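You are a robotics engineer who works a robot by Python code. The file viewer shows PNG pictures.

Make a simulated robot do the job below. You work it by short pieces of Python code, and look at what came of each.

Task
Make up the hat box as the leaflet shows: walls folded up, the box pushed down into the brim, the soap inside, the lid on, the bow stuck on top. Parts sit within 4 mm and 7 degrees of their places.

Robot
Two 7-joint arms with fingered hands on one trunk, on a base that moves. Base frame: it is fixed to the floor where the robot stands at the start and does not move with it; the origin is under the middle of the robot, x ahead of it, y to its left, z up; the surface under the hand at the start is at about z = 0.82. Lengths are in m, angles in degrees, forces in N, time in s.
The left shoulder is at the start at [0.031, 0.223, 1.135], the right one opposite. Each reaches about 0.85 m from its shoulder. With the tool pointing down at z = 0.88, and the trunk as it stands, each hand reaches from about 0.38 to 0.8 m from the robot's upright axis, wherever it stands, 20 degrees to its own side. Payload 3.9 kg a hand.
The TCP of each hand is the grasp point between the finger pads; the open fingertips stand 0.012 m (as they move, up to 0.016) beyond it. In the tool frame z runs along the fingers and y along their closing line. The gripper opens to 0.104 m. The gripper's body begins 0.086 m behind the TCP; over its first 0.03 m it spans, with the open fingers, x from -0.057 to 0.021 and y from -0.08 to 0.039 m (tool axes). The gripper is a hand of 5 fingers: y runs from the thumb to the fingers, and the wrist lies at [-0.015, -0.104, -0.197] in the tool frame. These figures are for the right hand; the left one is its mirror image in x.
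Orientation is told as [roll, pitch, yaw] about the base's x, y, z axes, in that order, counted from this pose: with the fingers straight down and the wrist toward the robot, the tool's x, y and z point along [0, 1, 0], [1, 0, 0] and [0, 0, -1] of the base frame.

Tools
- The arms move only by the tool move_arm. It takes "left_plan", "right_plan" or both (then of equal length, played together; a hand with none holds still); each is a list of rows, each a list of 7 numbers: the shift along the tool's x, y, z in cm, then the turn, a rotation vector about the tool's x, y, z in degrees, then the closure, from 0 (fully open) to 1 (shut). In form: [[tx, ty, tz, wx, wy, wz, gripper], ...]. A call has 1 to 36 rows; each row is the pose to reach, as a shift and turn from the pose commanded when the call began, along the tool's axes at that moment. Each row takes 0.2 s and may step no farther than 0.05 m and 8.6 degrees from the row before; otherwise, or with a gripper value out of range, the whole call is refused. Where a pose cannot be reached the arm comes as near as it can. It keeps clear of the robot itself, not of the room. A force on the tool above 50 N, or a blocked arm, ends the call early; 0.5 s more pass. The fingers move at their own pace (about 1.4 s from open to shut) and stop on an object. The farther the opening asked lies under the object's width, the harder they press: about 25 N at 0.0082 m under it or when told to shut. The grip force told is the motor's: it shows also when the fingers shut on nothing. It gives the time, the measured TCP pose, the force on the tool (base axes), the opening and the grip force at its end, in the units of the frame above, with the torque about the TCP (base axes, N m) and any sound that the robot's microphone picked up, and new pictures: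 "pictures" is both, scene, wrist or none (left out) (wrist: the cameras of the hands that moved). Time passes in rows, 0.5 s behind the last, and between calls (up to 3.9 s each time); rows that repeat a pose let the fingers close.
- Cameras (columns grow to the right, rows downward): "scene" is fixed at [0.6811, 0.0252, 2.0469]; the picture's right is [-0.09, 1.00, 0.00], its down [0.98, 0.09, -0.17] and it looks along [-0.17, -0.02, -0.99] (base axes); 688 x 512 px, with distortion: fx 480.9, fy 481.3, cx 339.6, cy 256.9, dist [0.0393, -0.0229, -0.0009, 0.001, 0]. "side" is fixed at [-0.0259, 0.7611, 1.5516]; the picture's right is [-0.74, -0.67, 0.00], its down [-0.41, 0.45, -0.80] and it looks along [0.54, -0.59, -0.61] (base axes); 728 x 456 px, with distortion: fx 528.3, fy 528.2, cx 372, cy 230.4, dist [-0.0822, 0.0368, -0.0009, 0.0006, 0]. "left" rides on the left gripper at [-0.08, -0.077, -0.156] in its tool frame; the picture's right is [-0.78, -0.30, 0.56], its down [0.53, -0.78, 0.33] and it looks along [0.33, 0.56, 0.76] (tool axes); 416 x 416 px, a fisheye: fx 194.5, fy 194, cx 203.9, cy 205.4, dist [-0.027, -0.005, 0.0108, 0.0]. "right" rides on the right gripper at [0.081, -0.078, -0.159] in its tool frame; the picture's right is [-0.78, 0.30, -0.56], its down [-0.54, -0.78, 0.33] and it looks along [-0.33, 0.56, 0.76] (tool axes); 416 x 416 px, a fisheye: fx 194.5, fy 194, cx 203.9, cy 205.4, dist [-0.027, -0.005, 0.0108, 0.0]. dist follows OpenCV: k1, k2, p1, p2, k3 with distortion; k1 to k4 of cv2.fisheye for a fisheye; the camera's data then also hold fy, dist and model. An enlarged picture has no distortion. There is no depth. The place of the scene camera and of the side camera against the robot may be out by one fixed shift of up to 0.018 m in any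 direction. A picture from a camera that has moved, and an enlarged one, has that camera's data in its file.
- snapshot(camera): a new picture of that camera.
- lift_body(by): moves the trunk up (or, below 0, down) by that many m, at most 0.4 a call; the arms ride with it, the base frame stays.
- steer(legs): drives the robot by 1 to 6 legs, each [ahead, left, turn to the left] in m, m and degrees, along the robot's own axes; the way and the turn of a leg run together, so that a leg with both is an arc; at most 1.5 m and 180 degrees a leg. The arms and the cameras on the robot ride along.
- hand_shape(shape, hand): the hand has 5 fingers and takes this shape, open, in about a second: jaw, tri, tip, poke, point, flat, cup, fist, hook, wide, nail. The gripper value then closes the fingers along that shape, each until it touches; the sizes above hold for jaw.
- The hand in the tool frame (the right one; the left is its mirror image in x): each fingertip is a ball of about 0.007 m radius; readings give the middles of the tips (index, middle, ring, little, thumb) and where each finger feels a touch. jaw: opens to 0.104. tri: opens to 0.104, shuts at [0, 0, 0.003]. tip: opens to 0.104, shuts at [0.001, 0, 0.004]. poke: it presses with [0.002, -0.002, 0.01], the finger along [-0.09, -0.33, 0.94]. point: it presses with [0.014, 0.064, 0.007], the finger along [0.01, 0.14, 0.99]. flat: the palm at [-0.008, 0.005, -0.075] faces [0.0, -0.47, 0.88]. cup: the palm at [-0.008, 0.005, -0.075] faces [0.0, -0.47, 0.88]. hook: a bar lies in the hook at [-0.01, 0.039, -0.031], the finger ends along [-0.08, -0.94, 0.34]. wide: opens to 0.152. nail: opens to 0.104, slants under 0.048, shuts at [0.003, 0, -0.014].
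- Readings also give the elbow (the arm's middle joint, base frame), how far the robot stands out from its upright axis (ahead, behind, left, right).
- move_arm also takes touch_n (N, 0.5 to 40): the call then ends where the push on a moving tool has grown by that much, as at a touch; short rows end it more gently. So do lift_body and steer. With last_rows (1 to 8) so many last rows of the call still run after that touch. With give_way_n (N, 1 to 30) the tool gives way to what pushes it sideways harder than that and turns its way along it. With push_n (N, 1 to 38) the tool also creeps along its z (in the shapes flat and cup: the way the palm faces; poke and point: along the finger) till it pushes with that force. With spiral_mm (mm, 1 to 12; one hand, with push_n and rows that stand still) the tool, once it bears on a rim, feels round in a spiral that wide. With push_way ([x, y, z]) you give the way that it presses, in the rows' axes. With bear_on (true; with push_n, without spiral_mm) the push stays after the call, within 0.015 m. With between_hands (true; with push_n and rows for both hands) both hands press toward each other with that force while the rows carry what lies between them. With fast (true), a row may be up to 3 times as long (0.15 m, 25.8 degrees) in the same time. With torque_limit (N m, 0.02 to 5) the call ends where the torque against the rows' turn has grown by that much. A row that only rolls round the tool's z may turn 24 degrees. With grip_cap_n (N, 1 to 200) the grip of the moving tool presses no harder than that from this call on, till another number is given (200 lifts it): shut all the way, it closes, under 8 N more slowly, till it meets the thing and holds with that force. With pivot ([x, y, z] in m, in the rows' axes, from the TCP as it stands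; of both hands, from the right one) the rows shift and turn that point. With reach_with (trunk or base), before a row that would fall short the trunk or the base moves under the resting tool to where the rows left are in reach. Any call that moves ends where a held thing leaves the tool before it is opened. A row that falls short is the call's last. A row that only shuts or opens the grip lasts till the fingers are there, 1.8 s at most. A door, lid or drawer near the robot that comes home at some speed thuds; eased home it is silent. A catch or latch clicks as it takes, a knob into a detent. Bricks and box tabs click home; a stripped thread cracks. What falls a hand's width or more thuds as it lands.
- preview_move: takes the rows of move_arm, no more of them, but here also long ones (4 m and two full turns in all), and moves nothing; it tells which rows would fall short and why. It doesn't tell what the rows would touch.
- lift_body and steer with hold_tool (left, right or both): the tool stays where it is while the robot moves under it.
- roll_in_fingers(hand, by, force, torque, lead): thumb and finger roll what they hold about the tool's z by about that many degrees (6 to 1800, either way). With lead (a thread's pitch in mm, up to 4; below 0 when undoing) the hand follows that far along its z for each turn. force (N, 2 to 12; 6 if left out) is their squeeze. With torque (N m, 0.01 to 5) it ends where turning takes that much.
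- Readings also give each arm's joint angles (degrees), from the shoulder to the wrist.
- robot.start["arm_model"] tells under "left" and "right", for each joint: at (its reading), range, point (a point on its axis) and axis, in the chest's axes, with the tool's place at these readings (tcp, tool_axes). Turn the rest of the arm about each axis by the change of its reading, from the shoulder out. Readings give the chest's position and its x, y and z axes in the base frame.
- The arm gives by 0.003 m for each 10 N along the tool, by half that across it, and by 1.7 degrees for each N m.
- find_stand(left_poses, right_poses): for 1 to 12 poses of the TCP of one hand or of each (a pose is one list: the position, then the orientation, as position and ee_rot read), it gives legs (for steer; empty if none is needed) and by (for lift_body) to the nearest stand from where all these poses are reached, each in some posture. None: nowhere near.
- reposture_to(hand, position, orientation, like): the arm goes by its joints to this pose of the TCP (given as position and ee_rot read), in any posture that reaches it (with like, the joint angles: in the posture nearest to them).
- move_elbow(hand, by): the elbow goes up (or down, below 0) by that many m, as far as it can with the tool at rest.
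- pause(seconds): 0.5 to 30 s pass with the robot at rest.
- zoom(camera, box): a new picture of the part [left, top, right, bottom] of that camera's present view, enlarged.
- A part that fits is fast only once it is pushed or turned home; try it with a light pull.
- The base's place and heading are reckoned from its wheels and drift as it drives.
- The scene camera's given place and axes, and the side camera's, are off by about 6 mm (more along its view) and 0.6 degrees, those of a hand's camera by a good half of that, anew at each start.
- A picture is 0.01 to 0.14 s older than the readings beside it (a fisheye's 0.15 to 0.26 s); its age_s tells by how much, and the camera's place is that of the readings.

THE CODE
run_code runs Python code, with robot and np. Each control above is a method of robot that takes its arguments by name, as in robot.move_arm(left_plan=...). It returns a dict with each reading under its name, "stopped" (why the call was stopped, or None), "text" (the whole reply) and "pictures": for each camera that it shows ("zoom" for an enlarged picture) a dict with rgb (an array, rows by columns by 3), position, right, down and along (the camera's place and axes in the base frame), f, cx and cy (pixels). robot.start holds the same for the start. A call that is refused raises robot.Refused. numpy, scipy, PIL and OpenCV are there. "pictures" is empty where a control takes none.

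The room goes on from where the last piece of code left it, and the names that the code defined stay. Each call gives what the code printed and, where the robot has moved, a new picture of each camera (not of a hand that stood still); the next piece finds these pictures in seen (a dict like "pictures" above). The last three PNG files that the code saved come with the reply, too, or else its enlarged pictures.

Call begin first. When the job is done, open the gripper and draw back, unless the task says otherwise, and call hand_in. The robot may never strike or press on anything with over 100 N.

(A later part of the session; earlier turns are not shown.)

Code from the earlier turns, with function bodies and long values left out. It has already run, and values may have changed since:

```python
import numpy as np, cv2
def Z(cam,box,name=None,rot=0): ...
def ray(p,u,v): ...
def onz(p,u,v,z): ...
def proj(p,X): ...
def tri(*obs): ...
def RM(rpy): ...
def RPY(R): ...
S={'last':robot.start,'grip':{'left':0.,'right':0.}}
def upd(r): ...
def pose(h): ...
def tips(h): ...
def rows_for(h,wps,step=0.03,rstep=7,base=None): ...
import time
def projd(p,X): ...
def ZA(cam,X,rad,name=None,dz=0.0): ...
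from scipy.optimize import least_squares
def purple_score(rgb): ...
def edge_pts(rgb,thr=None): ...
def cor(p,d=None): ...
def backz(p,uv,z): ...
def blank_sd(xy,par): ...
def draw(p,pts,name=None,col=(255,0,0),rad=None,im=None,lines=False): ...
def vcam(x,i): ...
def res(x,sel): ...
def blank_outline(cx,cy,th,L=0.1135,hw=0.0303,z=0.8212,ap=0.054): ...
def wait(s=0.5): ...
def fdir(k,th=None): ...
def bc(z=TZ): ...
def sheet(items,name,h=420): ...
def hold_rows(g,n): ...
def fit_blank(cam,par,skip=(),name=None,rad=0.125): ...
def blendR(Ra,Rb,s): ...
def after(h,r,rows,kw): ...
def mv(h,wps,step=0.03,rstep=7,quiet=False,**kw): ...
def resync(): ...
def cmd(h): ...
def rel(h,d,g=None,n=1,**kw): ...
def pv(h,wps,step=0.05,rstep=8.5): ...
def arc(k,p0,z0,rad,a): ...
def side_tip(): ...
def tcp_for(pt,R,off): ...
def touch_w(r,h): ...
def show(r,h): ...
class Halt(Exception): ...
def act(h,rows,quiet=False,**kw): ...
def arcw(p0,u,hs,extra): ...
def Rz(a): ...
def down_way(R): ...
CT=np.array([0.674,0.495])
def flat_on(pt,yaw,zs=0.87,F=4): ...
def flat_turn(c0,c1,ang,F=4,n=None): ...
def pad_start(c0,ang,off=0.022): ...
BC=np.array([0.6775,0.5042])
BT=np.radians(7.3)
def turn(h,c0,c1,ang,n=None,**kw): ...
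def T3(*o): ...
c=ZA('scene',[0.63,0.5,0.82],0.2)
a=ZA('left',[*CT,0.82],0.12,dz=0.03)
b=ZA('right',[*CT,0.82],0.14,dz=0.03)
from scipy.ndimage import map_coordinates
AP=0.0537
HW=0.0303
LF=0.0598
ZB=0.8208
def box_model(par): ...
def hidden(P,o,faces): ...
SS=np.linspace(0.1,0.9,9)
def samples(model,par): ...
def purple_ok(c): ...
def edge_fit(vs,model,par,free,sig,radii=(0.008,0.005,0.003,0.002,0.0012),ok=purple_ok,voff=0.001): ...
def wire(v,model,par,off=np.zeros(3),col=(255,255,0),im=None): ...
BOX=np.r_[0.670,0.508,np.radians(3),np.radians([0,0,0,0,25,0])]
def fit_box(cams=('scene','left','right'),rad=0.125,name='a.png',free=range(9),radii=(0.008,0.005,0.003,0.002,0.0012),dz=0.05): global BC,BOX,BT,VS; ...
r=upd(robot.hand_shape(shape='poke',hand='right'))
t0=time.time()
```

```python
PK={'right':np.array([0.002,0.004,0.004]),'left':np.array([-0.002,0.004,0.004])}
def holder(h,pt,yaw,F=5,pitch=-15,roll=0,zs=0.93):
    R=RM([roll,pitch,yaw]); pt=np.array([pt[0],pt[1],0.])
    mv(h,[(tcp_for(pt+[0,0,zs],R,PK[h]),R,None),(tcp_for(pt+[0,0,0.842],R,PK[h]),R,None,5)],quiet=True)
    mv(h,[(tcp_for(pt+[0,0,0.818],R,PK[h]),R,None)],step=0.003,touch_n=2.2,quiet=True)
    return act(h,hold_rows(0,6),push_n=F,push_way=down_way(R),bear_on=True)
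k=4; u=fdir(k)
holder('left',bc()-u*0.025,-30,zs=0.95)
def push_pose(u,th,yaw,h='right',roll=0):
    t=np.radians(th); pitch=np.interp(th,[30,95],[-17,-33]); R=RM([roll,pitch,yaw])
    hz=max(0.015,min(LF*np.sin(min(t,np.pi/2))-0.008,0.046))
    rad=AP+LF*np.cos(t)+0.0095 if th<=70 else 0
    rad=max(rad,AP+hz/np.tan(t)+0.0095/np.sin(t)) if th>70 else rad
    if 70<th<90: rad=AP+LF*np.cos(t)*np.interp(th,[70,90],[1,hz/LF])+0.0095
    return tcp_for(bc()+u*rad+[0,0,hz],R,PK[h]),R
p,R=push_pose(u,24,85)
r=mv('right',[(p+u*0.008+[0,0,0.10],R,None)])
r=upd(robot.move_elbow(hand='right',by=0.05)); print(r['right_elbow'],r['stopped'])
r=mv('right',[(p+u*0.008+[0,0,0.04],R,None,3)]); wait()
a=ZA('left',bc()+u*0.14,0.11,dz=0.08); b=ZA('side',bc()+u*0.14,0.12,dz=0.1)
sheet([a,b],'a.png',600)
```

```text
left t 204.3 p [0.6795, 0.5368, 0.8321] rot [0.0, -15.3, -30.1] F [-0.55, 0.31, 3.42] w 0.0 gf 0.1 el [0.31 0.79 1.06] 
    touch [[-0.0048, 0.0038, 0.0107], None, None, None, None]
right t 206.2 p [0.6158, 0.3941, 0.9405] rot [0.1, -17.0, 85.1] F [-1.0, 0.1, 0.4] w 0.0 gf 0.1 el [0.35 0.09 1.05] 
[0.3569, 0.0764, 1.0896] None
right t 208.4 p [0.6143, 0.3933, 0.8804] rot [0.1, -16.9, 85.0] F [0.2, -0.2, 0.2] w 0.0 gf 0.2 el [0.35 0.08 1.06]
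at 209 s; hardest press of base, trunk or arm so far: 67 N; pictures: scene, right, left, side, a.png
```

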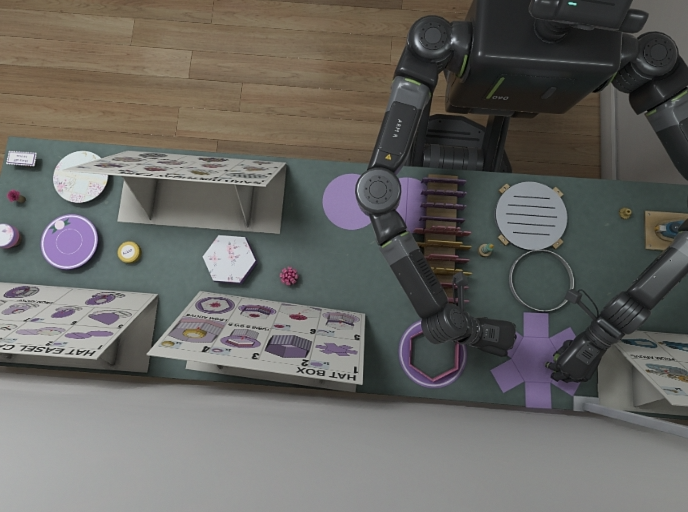

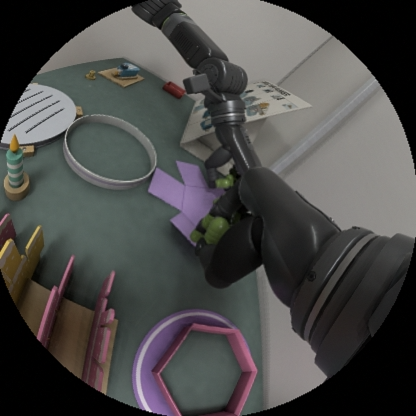

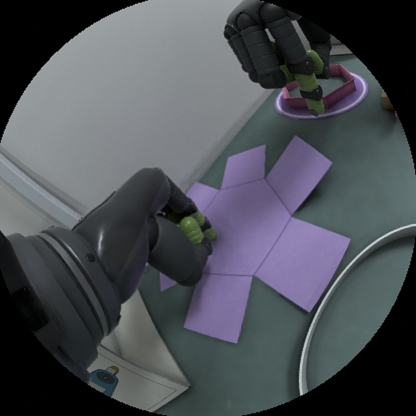

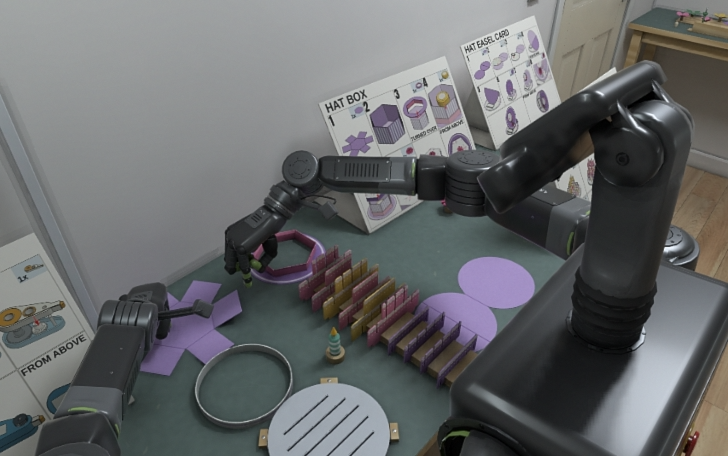

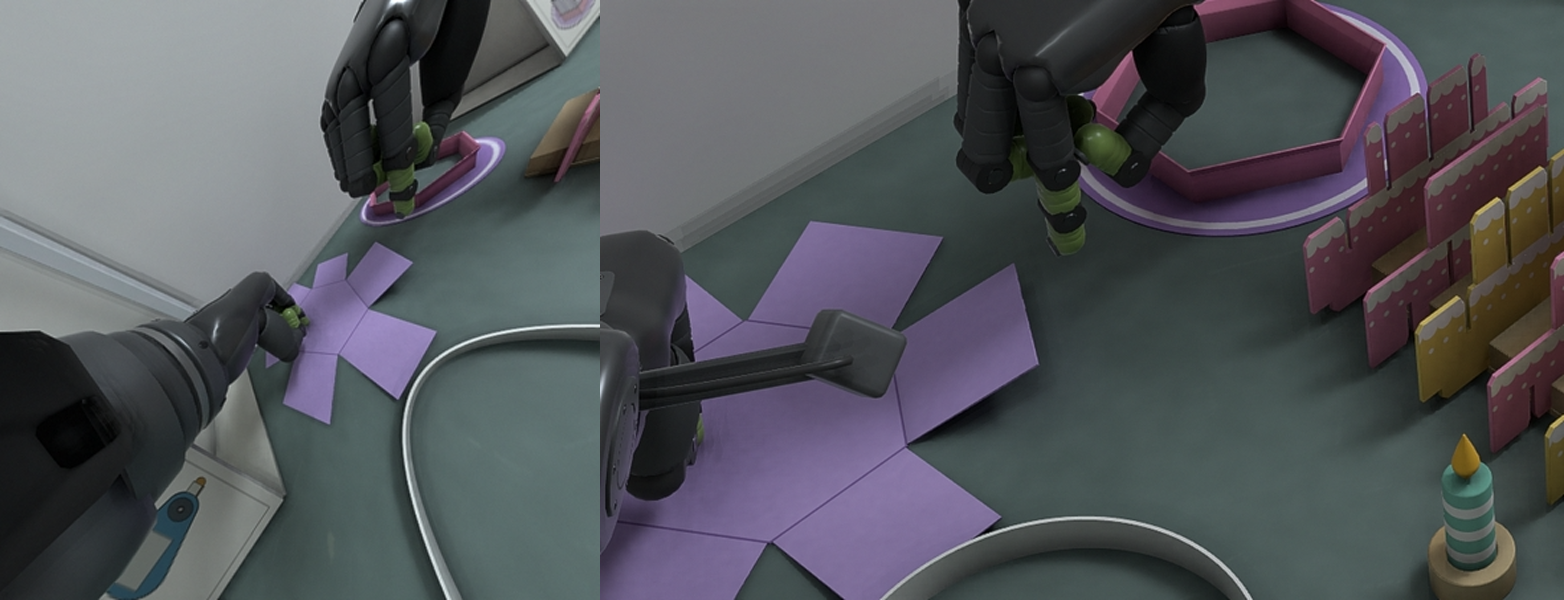

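```python
r=mv('right',[(p+u*0.008,R,None,5)],touch_n=3)
W=[(*push_pose(u,th,85),None) for th in np.arange(24,91,3)]
r=mv('right',W); r=wait(); show(r,'right'); show(r,'left')
BOX[3+4]=np.radians(88); fit_box(cams=('side','left'),free=[0,1,2,7],radii=(0.012,0.006,0.003,0.0015),rad=0.1)
```

```text
right t 211.0 p [0.614, 0.3944, 0.8382] rot [0.2, -16.8, 85.1] F [1.4, -0.5, -0.2] w 0.0 gf 0.0 el [0.35 0.09 1.04] 
right t 216.1 p [0.644, 0.4483, 0.8676] rot [0.1, -31.9, 84.9] F [0.5, 0.0, -0.4] w 0.0 gf 0.0 el [0.36 0.15 1.02] 
right t 216.6 p [0.644, 0.4485, 0.8678] rot [0.0, -31.9, 84.9] F [-0.26, -0.38, -0.18] w 0.0 gf 0.1 el [0.36 0.15 1.02] 
left t 216.6 p [0.6791, 0.5357, 0.8296] rot [-0.1, -15.3, -30.1] F [-0.17, -0.62, 4.81] w 0.0 gf 0.1 el [0.31 0.79 1.06] 
    touch [[-0.0065, -0.0056, 0.0077], None, None, None, None]
box [0.6711 0.5098] th 2.7 angles [ 0.6 -0.2  1.7  4.2 85.1  0.5] [] [118, 149] [[-0.1, 0.9, -0.2], [0.1, -0.9, -1.7]]
at 217 s; hardest press of base, trunk or arm so far: 67 N; pictures: scene, right, side, a.png
```

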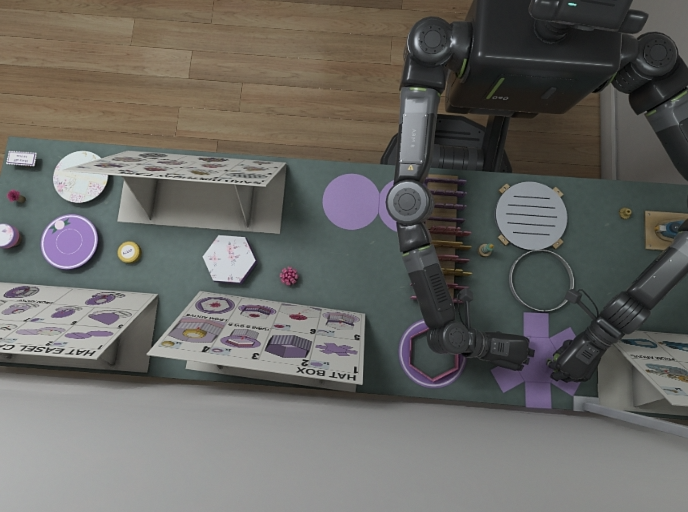

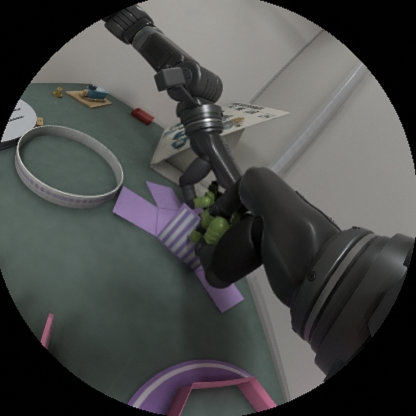

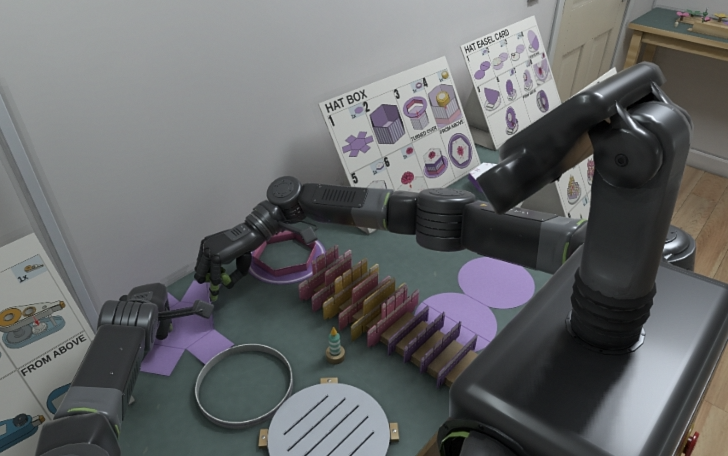

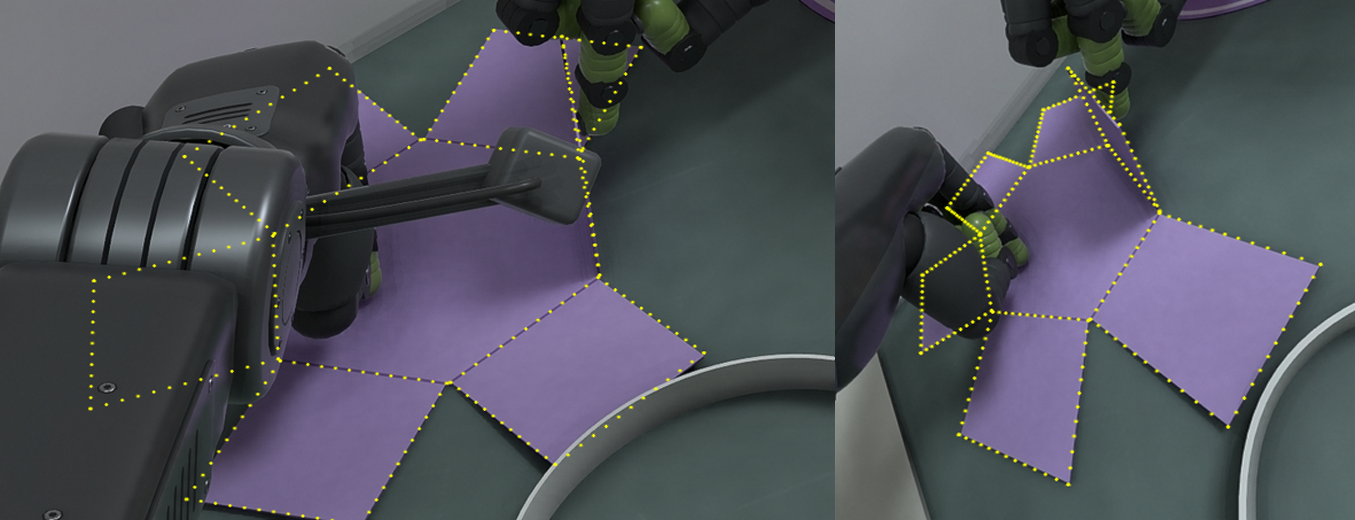

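```python
W=[(*push_pose(u,th,85),None) for th in np.arange(92,118.1,2)]
r=mv('right',W); r=wait(); show(r,'right')
BOX[7]=np.radians(112); fit_box(cams=('side','left','right'),free=[7],radii=(0.008,0.004,0.002),rad=0.09,name='a.png')
p,R=push_pose(u,90,85)
r=mv('right',[(p+u*0.03,R,None,10)]); wait(1)
BOX[7]=np.radians(88); fit_box(cams=('side','left','right'),free=[0,1,2,7],radii=(0.010,0.005,0.003,0.0015),rad=0.09,name='b.png')
```

```text
right t 219.6 p [0.6516, 0.4668, 0.8688] rot [0.3, -32.9, 84.7] F [-0.5, -0.6, -0.2] w 0.0 gf 0.1 el [0.35 0.2  1.03] 
right t 220.1 p [0.6517, 0.4666, 0.8688] rot [0.3, -33.0, 84.7] F [-0.41, 0.31, -0.16] w 0.0 gf 0.0 el [0.35 0.2  1.03] 
box [0.6711 0.5098] th 2.7 angles [  0.6  -0.2   1.7   4.2 109.9   0.5] [] [110, 138, 99] [[-0.0, 0.8, -0.3], [0.2, -0.8, -1.6], [-1.4, 0.2, -1.0]]
right t 222.5 p [0.6265, 0.4185, 0.8659] rot [0.1, -32.0, 85.3] F [0.7, -0.3, -0.2] w 0.0 gf 0.0 el [0.35 0.1  1.01] 
box [0.6702 0.5102] th 2.6 angles [ 0.6 -0.2  1.7  4.2 79.2  0.5] [] [106, 126, 58] [[0.4, 0.8, 0.3], [0.9, -1.4, -1.4], [-1.2, 0.7, 1.0]]
at 224 s; hardest press of base, trunk or arm so far: 67 N; pictures: scene, right, side, a.png, b.png
```

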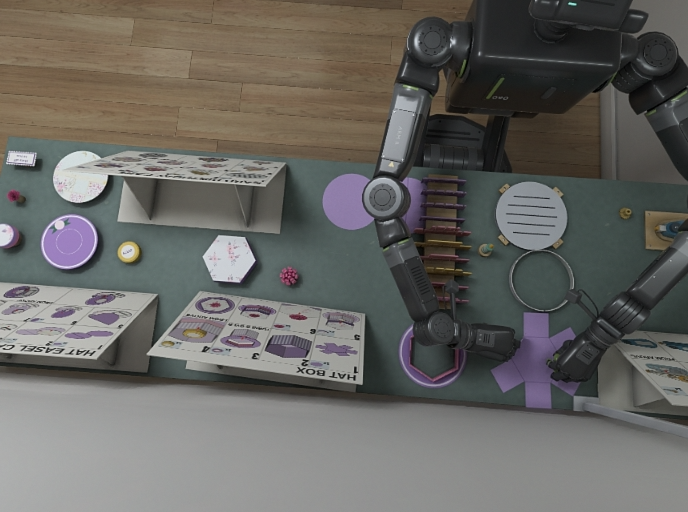

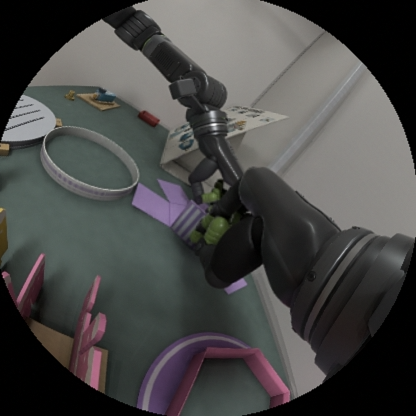

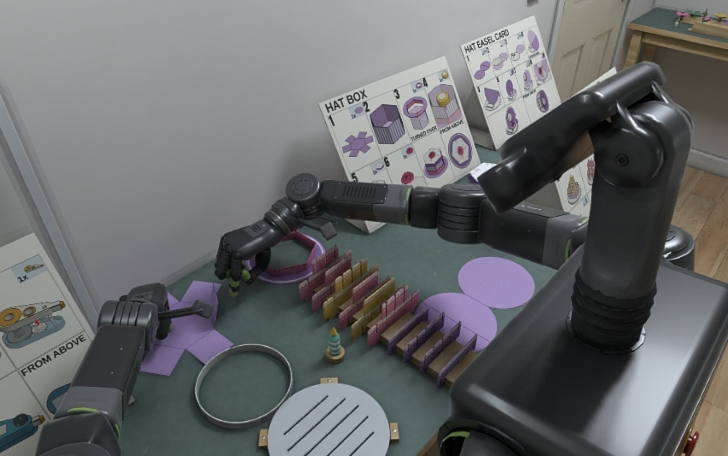

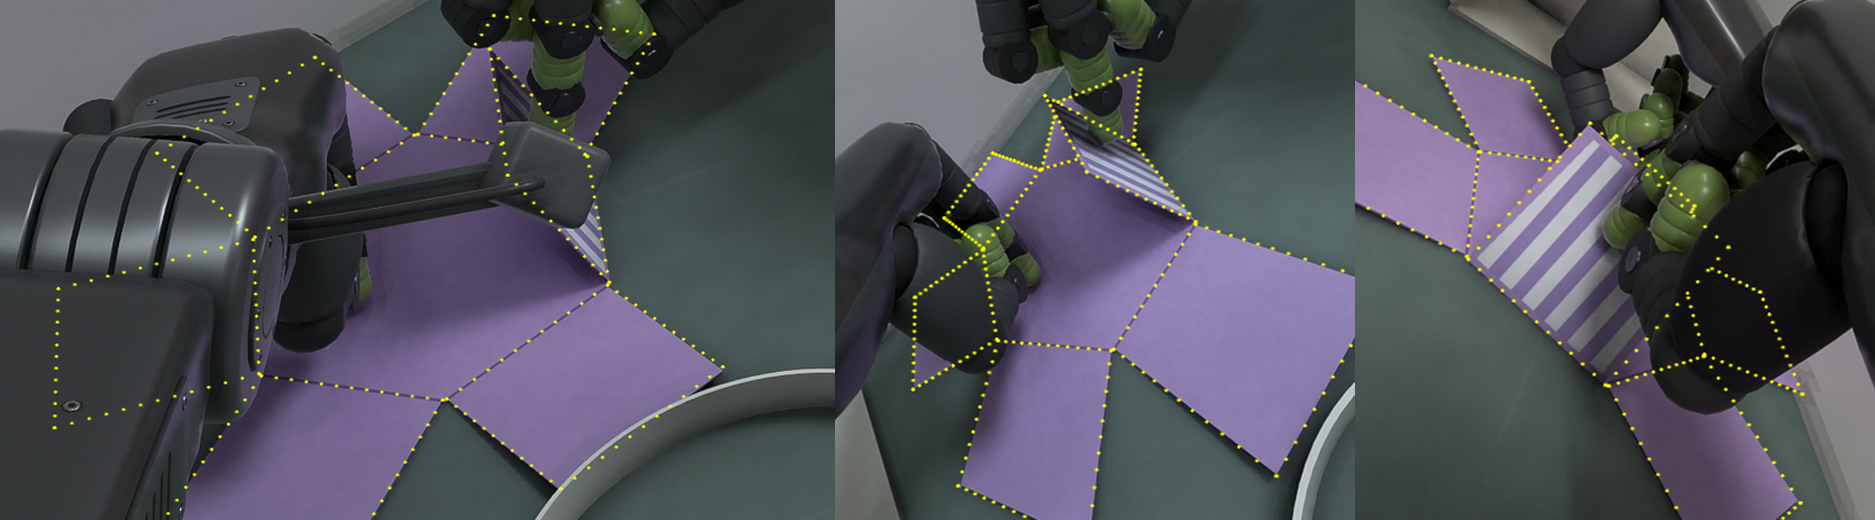

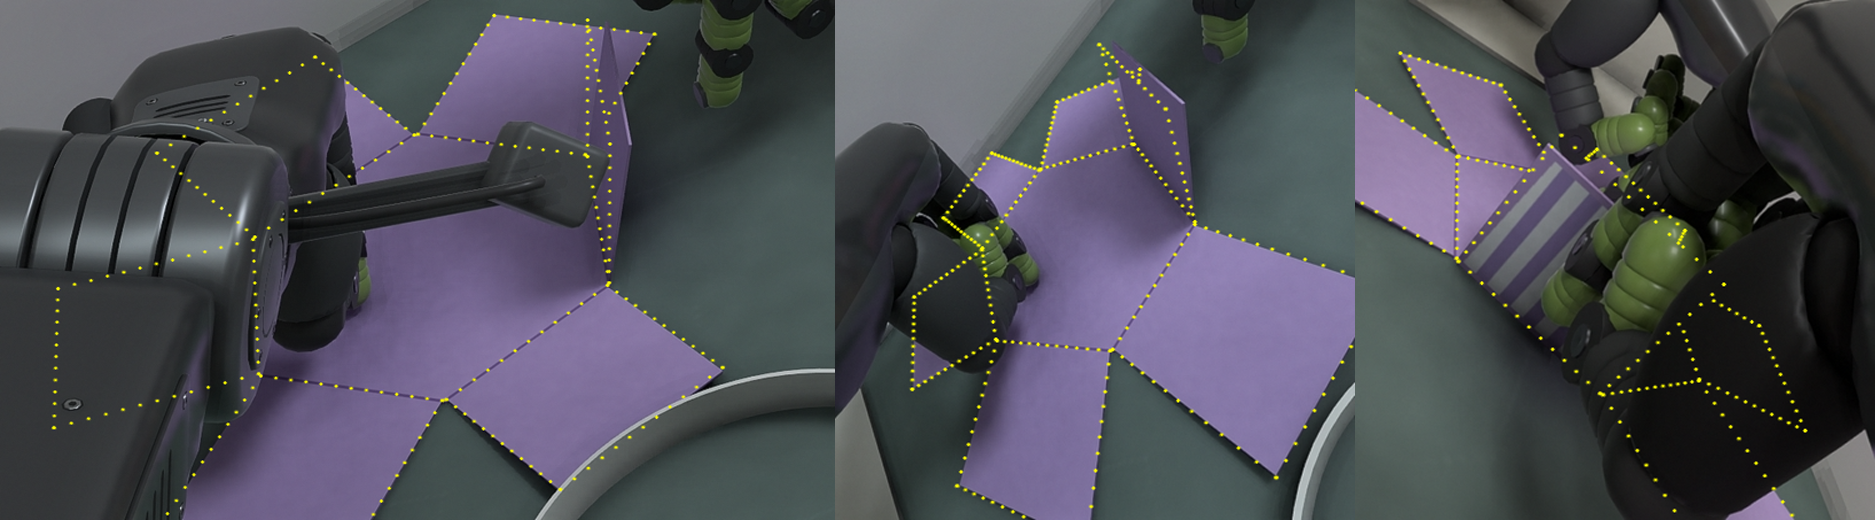

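```python
def scan_angle(vs,par,k,lo=-2,hi=145,offs=None):
    A=np.arange(lo,hi+0.1,1.5); sc=np.zeros(len(A)); ss=np.linspace(0.08,0.92,14)
    for j,v in enumerate(vs):
        q=cor(v); im=cv2.GaussianBlur(v['rgb'].astype(np.float32),(0,0),1.3)
        gx=cv2.Sobel(im,cv2.CV_32F,1,0)/8; gy=cv2.Sobel(im,cv2.CV_32F,0,1)/8; okm=cv2.dilate(purple_ok(im).astype(np.uint8),np.ones((7,7),np.uint8))
        for i,a in enumerate(A):
            pp=par.copy(); pp[3+k]=np.radians(a); segs,faces=box_model(pp)
            for (P0,P1,_),wt in zip(segs[4*k+1:4*k+4],(0.7,1,0.7)):
                P=P0+(P1-P0)*ss[:,None]; uv=proj(q,P+(0 if offs is None else offs[j])); t=uv[-1]-uv[0]; t/=np.linalg.norm(t)+1e-9; n=np.array([-t[1],t[0]])
                best=0; hd=hidden(P,q['position'],faces)
                for e in (-1.5,0,1.5):
                    w=np.round(uv+e*n).astype(int); m=(w[:,0]>=0)&(w[:,1]>=0)&(w[:,0]<im.shape[1])&(w[:,1]<im.shape[0])&~hd; w=w[m]
                    g=np.linalg.norm(gx[w[:,1],w[:,0]]*n[0]+gy[w[:,1],w[:,0]]*n[1],axis=1); gt=np.linalg.norm(gx[w[:,1],w[:,0]]*t[0]+gy[w[:,1],w[:,0]]*t[1],axis=1)
                    best=max(best,(np.clip(g-2*gt,0,7)*okm[w[:,1],w[:,0]]).sum())
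                sc[i]+=best*wt
    return A[np.argmax(sc)],sc.max()
def fit_box(cams=('scene','left','right'),rad=0.125,name='a.png',free=range(9),radii=(0.006,0.003,0.002,0.0012),dz=0.05,scan={},reuse=False):
    global BOX,BC,BT,VS
    if not reuse: VS=[ZA(c,[*BOX[:2],0.82],rad,dz=dz) for c in cams]
    free=list(free); sg=np.r_[0.01,0.01,0.15,np.full(6,0.3),0.01]
    BOX,offs,n=edge_fit(VS,box_model,BOX,free,sg[free],radii)
    if scan:
        for k,(lo,hi) in scan.items(): BOX[3+k]=np.radians(scan_angle(VS,BOX,k,lo,hi,offs)[0])
        BOX,offs,n=edge_fit(VS,box_model,BOX,free,sg[free],(0.002,0.0012))
    BC=BOX[:2].copy(); BT=BOX[2]
    print('box',BOX[:2],'th',np.round(np.degrees(BOX[2]),1),'angles',np.round(np.degrees(BOX[3:9]),1),BOX[9:],n,np.round(offs*1000,1).tolist())
    if name: sheet([wire(v,box_model,BOX,o) for v,o in zip(VS,offs)],name,520)
fit_box(free=[0,1,2,7],scan={4:(50,100)},reuse=True,name=None)
def push_pose(u,th,yaw,h='right',roll=0,e=0.006):
    t=np.radians(th); pitch=np.interp(th,[30,95],[-17,-30]); R=RM([roll,pitch,yaw])
    n=np.array([np.sin(t),-np.cos(t)]); d=np.array([np.cos(t),np.sin(t)])
    if th<=70: rad=LF*np.cos(t)+e+0.0015; hz=max(0.015,LF*np.sin(t)-0.008)
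    elif th<90:
        s=(th-70)/20; a0=np.array([LF*np.cos(np.radians(70))+e+0.0015,LF*np.sin(np.radians(70))-0.008]); rad,hz=a0*(1-s)+s*np.array([e,0.046])
    else: rad,hz=d*0.046+n*np.interp(th,[90,120],[e,0.008])
    return tcp_for(bc()+u*(AP+rad)+[0,0,hz],R,PK[h]),R
W=[(*push_pose(u,th,85),None) for th in np.arange(66,133,3)]
r=mv('right',W,touch_n=2.5); r=wait(); show(r,'right')
fit_box(cams=('side','left'),free=[7],rad=0.09,name='a.png',scan={4:(105,145)})
r=mv('right',[(*push_pose(u,th,85),None) for th in (125,115,105,95,85,75,65)]); wait(1)
fit_box(cams=('side','left'),free=[0,1,2,7],rad=0.09,name='b.png',scan={4:(60,105)})
```

```text
box [0.67   0.5104] th 2.6 angles [ 0.6 -0.2  1.7  4.2 73.3  0.5] [] [123, 142, 72] [[0.4, 0.6, 0.4], [1.0, -1.4, -1.3], [-1.4, 0.8, 1.0]]
right t 228.8 p [0.6506, 0.4687, 0.8645] rot [-0.1, -30.0, 85.2] F [0.2, 0.6, -0.3] w 0.0 gf 0.1 el [0.35 0.23 1.04] 
  !! SHORT right [-0.0077 -0.0104  0.0035]

right t 229.4 p [0.6501, 0.4687, 0.8648] rot [0.0, -30.2, 85.1] F [-0.31, -0.19, -0.02] w 0.0 gf 0.1 el [0.35 0.23 1.04] 
box [0.67   0.5104] th 2.6 angles [  0.6  -0.2   1.7   4.2 113.1   0.5] [] [100, 135] [[0.4, 0.6, 0.3], [1.0, -1.2, -1.6]]
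right t 230.1 p [0.651, 0.4712, 0.8655] rot [0.0, -30.2, 85.1] F [-0.7, -0.1, -0.1] w 0.0 gf 0.1 el [0.36 0.24 1.05] 
  !! SHORT right [ 0.0191  0.0431 -0.0027]

box [0.6711 0.5099] th 2.6 angles [  0.6  -0.2   1.7   4.2 105.7   0.5] [] [94, 119] [[-0.1, 0.9, -0.3], [0.1, -0.9, -1.7]]
at 231 s; hardest press of base, trunk or arm so far: 67 N; pictures: scene, right, side, a.png, b.png
```

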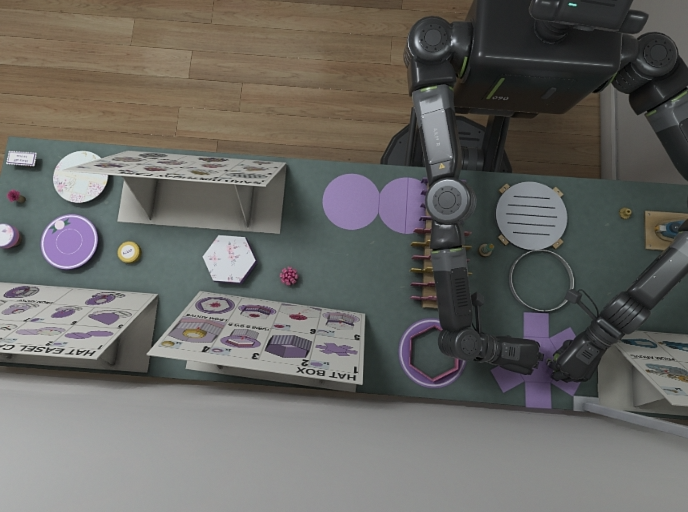

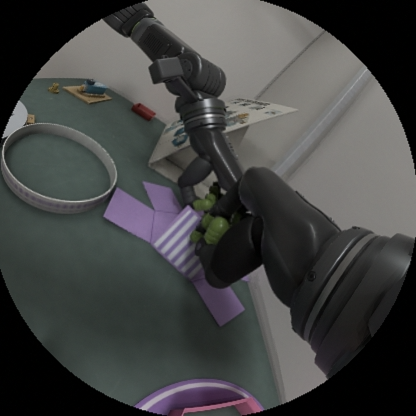

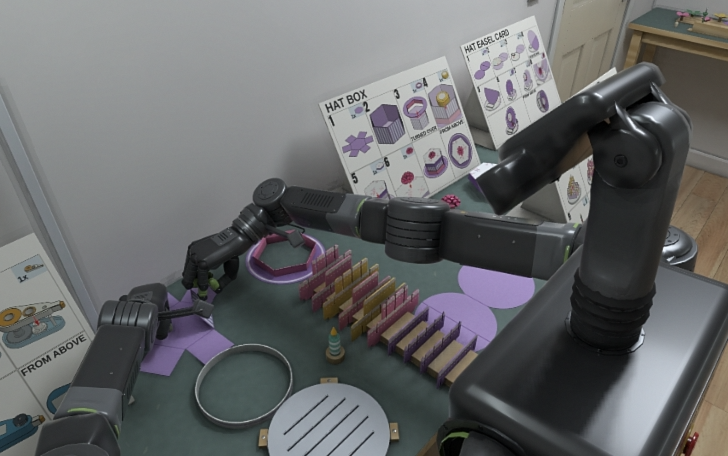

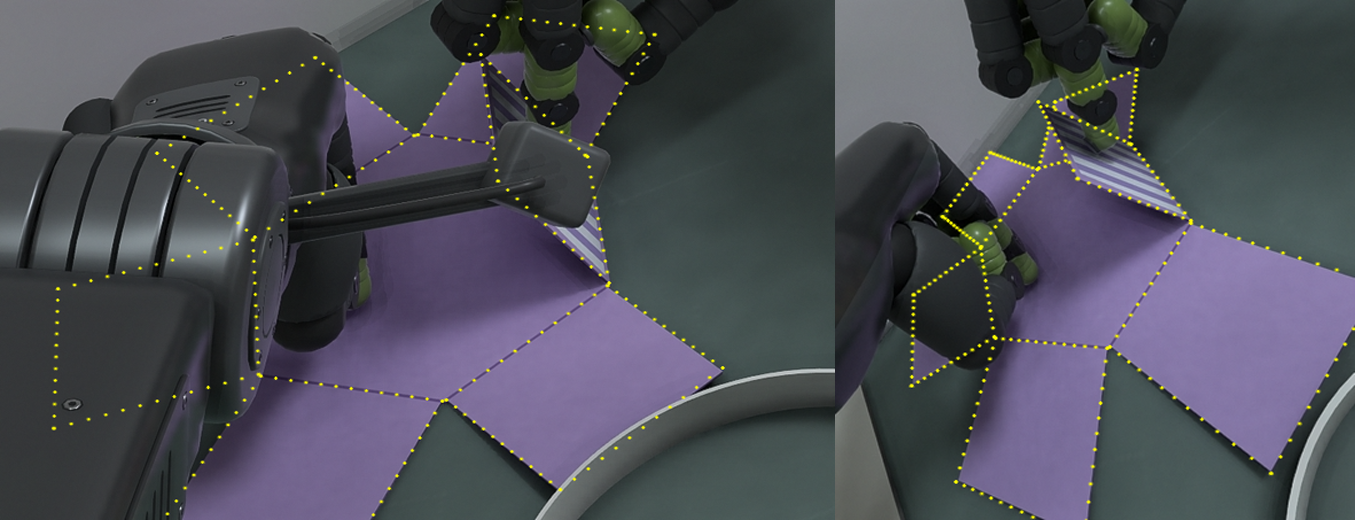

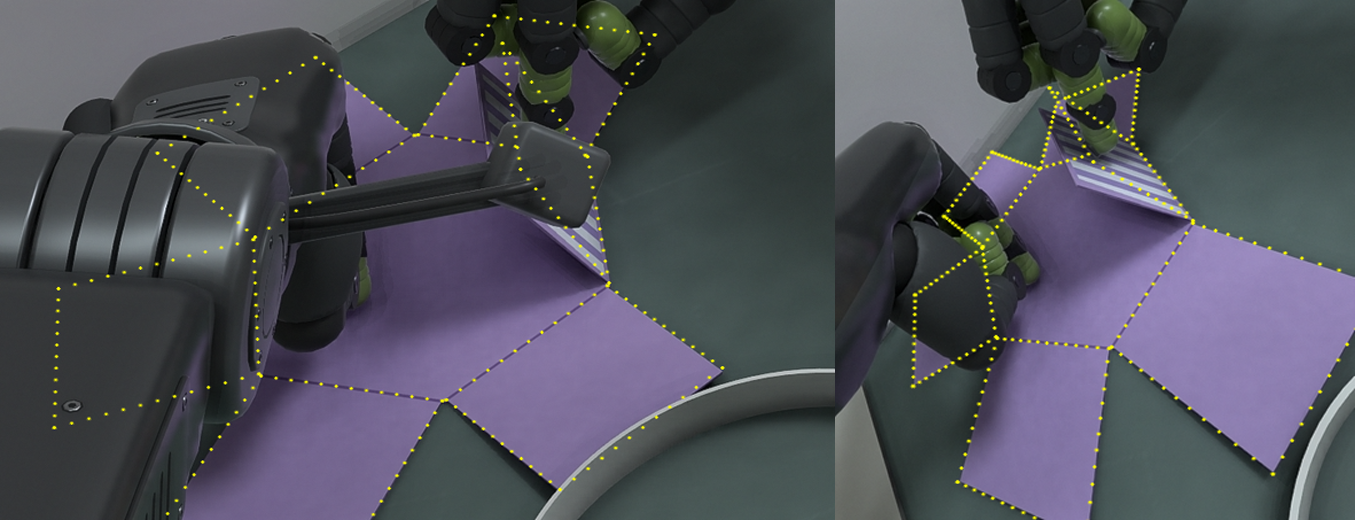

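```python
print([ (k,v) for k,v in S['last'].items() if 'short' in k or 'row' in k], S['last']['right_joint angles'])
r=mv('right',[(*push_pose(u,th,85),None) for th in (108,100,92,84,76,68,62)]); wait(1)
fit_box(cams=('side','left'),free=[0,1,2,7],rad=0.09,name='b.png',scan={4:(60,105)})
p,R=push_pose(u,135,85)
pv('right',[(p,R,None)])
r=robot.find_stand(right_poses=[[*map(float,p+[0.03,0.02,0]),0,-30,85]],left_poses=[[0.70,0.53,0.83,0,-15,-30]]); print(r['text'][-400:])
```

```text
[] [85.1, -10.3, -67.6, 2.1, 134.4, -70.3, -93.1]
right t 233.6 p [0.6321, 0.4282, 0.8673] rot [0.0, -23.3, 84.5] F [0.0, 0.7, -0.5] w 0.0 gf 0.1 el [0.36 0.12 1.03] 
box [0.6713 0.5099] th 2.7 angles [ 0.6 -0.2  1.7  4.2 85.6  0.5] [] [123, 142] [[-0.2, 0.8, -0.2], [0.2, -0.8, -1.7]]
right hand would fall short: row 2 (row 2: the arm is stretched; short by 0.02 m and 2.0 degrees; the last pose is in reach with the trunk moved by -0.15 m; with reach_with the robot looks for a place from which the rows are in reach)
right fingertips at the last pose, as now bent (base frame): [[0.657, 0.482, 0.856], [0.667, 0.453, 0.898], [0.682, 0.445, 0.903], [0.694, 0.439, 0.907], [0.652, 0.458, 0.893]]
legs: [[0.15, 0.075, 0.0], [0.0, 0.0, 15.0]]
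by: 0.1
at 235 s; hardest press of base, trunk or arm so far: 67 N; pictures: scene, right, side, b.png
```

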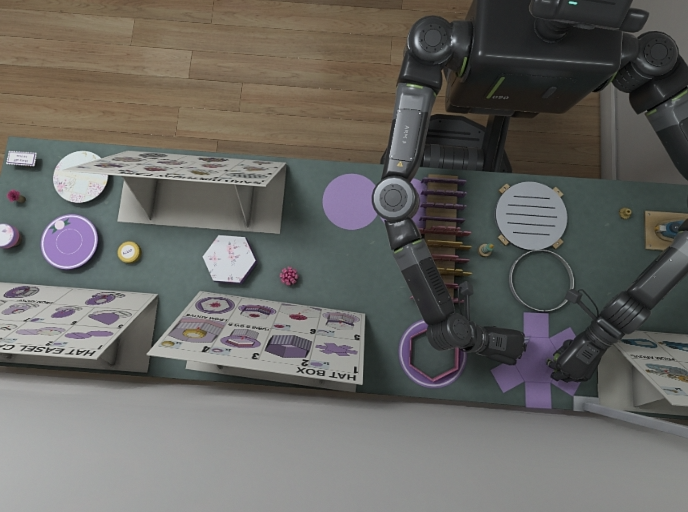

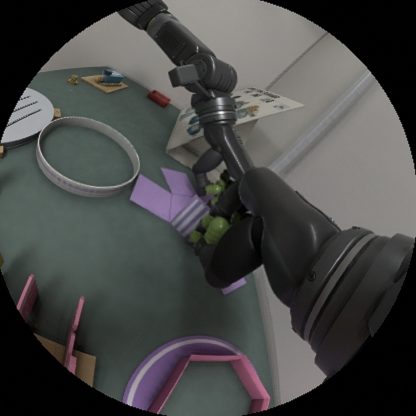

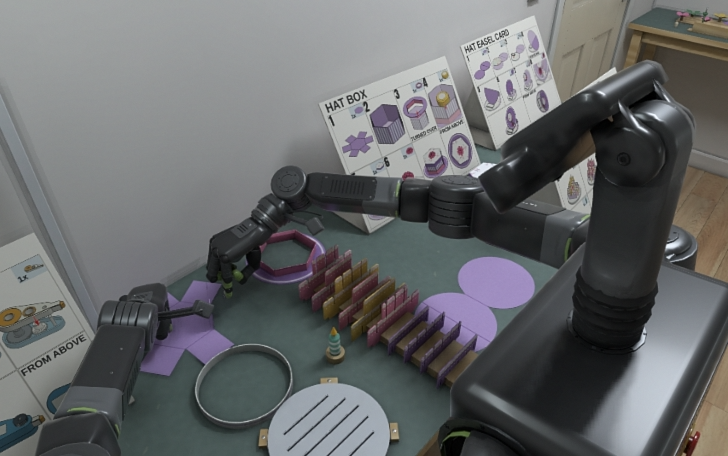

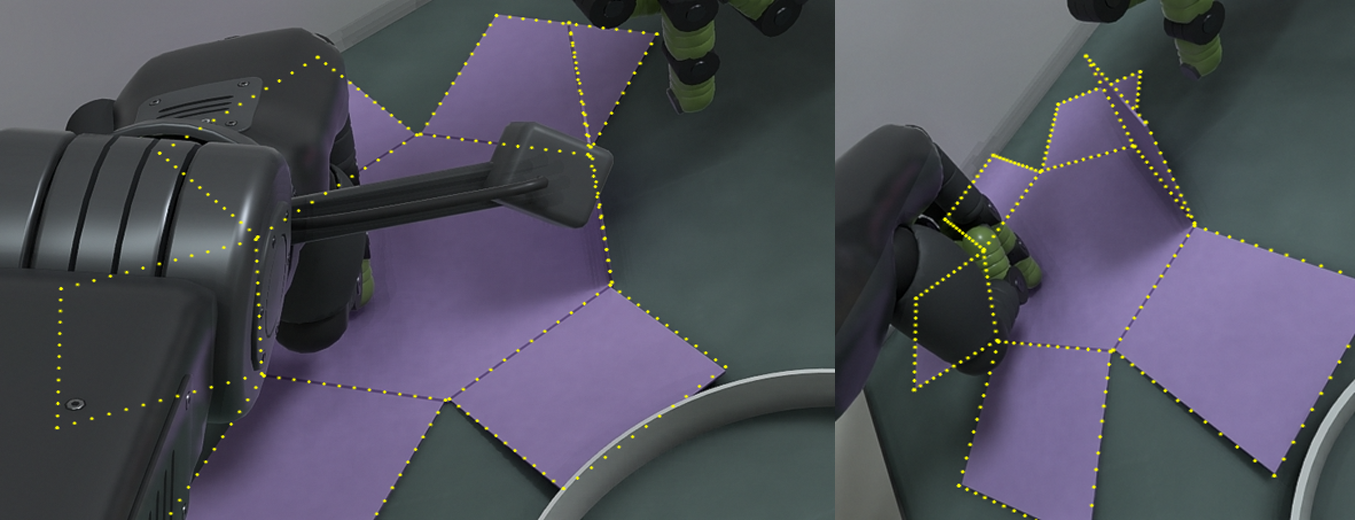

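```python
S['cmd']['left']=pose('left')
mv('right',[(cmd('right')+[0,-0.01,0.09],None,None,3),([0.53,0.27,1.02],[0,-5,60],None)])
mv('left',[(cmd('left')+[0,0,0.10],None,None,4),([0.50,0.57,0.98],[0,-5,-25],None)])
r=upd(robot.steer(legs=[[0.08,0.03,0]])); resync()
for k_ in ('stopped','robot x, y, heading','left_position','right_position','left_elbow','right_elbow','stands out'): print(k_,r[k_])
wait(); fit_box(cams=('scene','left','right','side'),scan={4:(70,100)})
```

```text
right t 237.4 p [0.5275, 0.2704, 1.02] rot [0.0, -5.0, 60.0] F [0.0, -0.2, 0.3] w 0.0 gf 0.0 el [ 0.27 -0.06  1.17] 
left t 240.3 p [0.5006, 0.5697, 0.9778] rot [-0.1, -5.1, -24.9] F [0.1, -0.3, 0.5] w 0.0 gf 0.0 el [0.22 0.88 1.14] 
stopped None
robot x, y, heading [0.0815, 0.4097, 0.0]
left_position [0.5811, 0.5997, 0.978]
right_position [0.6098, 0.3017, 1.02]
left_elbow [0.299, 0.9087, 1.1351]
right_elbow [0.3518, -0.0315, 1.168]
stands out [0.591, 0.406, 0.564, 0.51]
box [0.6708 0.511 ] th 2.6 angles [ 0.6 -0.2  1.5  3.9 86.2  0.3] [] [207, 207, 201, 202] [[0.2, 0.2, -0.1], [0.3, -0.5, -0.9], [-0.9, 0.6, 0.5], [0.3, -0.2, 0.5]]
at 243 s; hardest press of base, trunk or arm so far: 67 N; pictures: scene, right, left, side
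```

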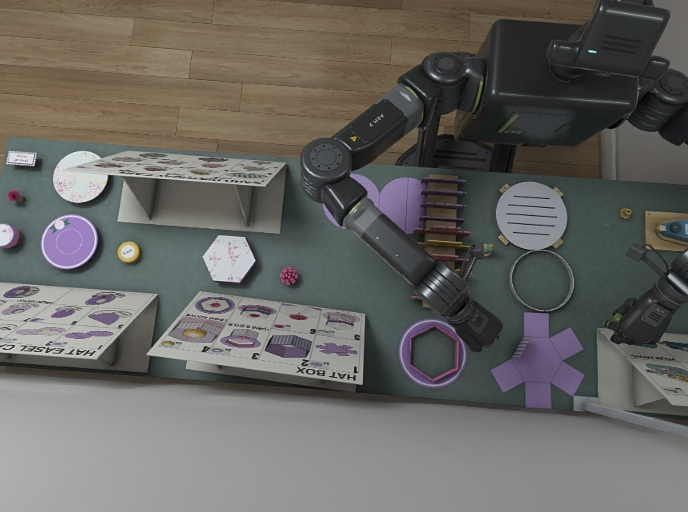

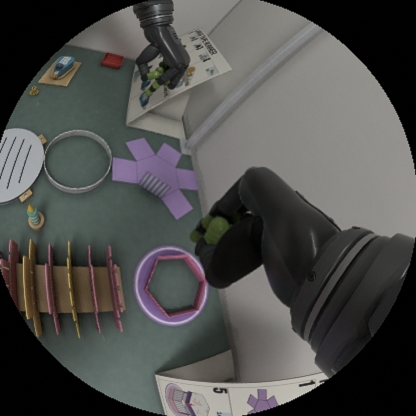

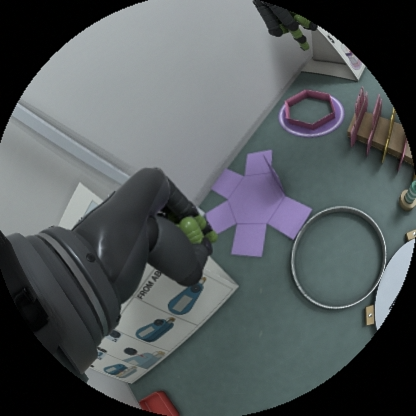

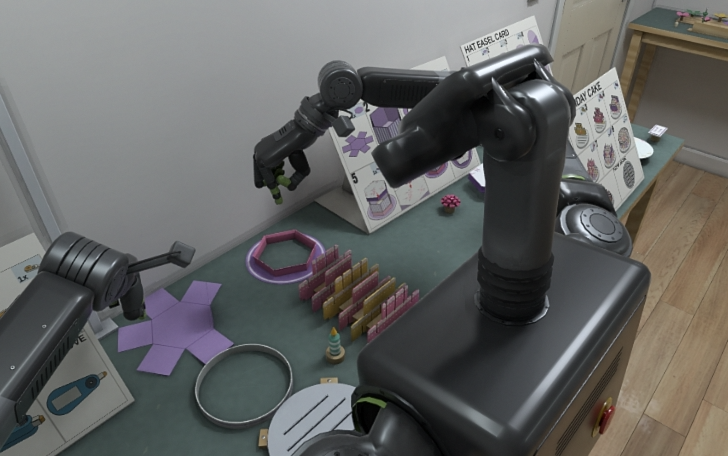

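```python
zz=dict(Z('scene',[560,40,660,180]),cam='scene'); q=cor(zz)
sp=dict(robot.snapshot(camera='scene')['pictures']['scene']); print('left wall foot',onz(sp,600,150,0.0),onz(sp,613,150,0.08))
LPARK=([0.61,0.63,1.12],[0,0,-25],None)
mv('left',[(cmd('left')+[0,0,0.06],None,None),LPARK])
r=upd(robot.hand_shape(shape='tri',hand='right')); S['grip']['right']=0
def wall_grip_pose(k,depth=0.013,thumb_out=True):
    u=fdir(k); f=BOX[3+k]; d=u*np.cos(f)+np.array([0,0,np.sin(f)])
    pt=bc(ZB)+u*AP+d*(LF-depth); a=np.degrees(np.arctan2(-u[1],-u[0]) if thumb_out else np.arctan2(u[1],u[0]))
    R=RM([0,(np.degrees(f)-90)*(1 if thumb_out else -1),a]); return tcp_for(pt,R,[0,0,0.003]),R
p,R=wall_grip_pose(4); print(p,RPY(R))
r=mv('right',[(p+[0,0,0.09],R,0.68),(p+[0,0,0.03],R,None,3)]); wait(); print(r['right_fingertips'])
a=ZA('right',bc(),0.09,dz=0.08); b=ZA('side',bc(),0.11,dz=0.1)
sheet([a,b],'a.png',600)
```

```text
left wall foot [-0.265   1.1129  0.    ] [-0.2332  1.1262  0.08  ]
left t 244.8 p [0.6117, 0.63, 1.1178] rot [-0.1, -0.3, -25.0] F [-0.2, 0.0, -0.5] w 0.0 gf 0.1 el [0.32 0.88 1.19] 
[0.6446 0.4603 0.8705] [ 0.     -3.7784 62.6353]
right t 248.8 p [0.6457, 0.4602, 0.9009] rot [-0.1, -3.4, 62.3] F [0.6, -1.0, 0.0] w 0.0338 gf 0.0 el [0.43 0.1  1.13] 
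[[0.0077, 0.0233, 0.004], [-0.0074, 0.0241, 0.0039], [-0.0245, -0.0072, -0.0549], [-0.0363, -0.0082, -0.0604], [0.001, -0.0253, 0.0035]]
at 249 s; hardest press of base, trunk or arm so far: 67 N; pictures: scene, right, left, side, a.png
```

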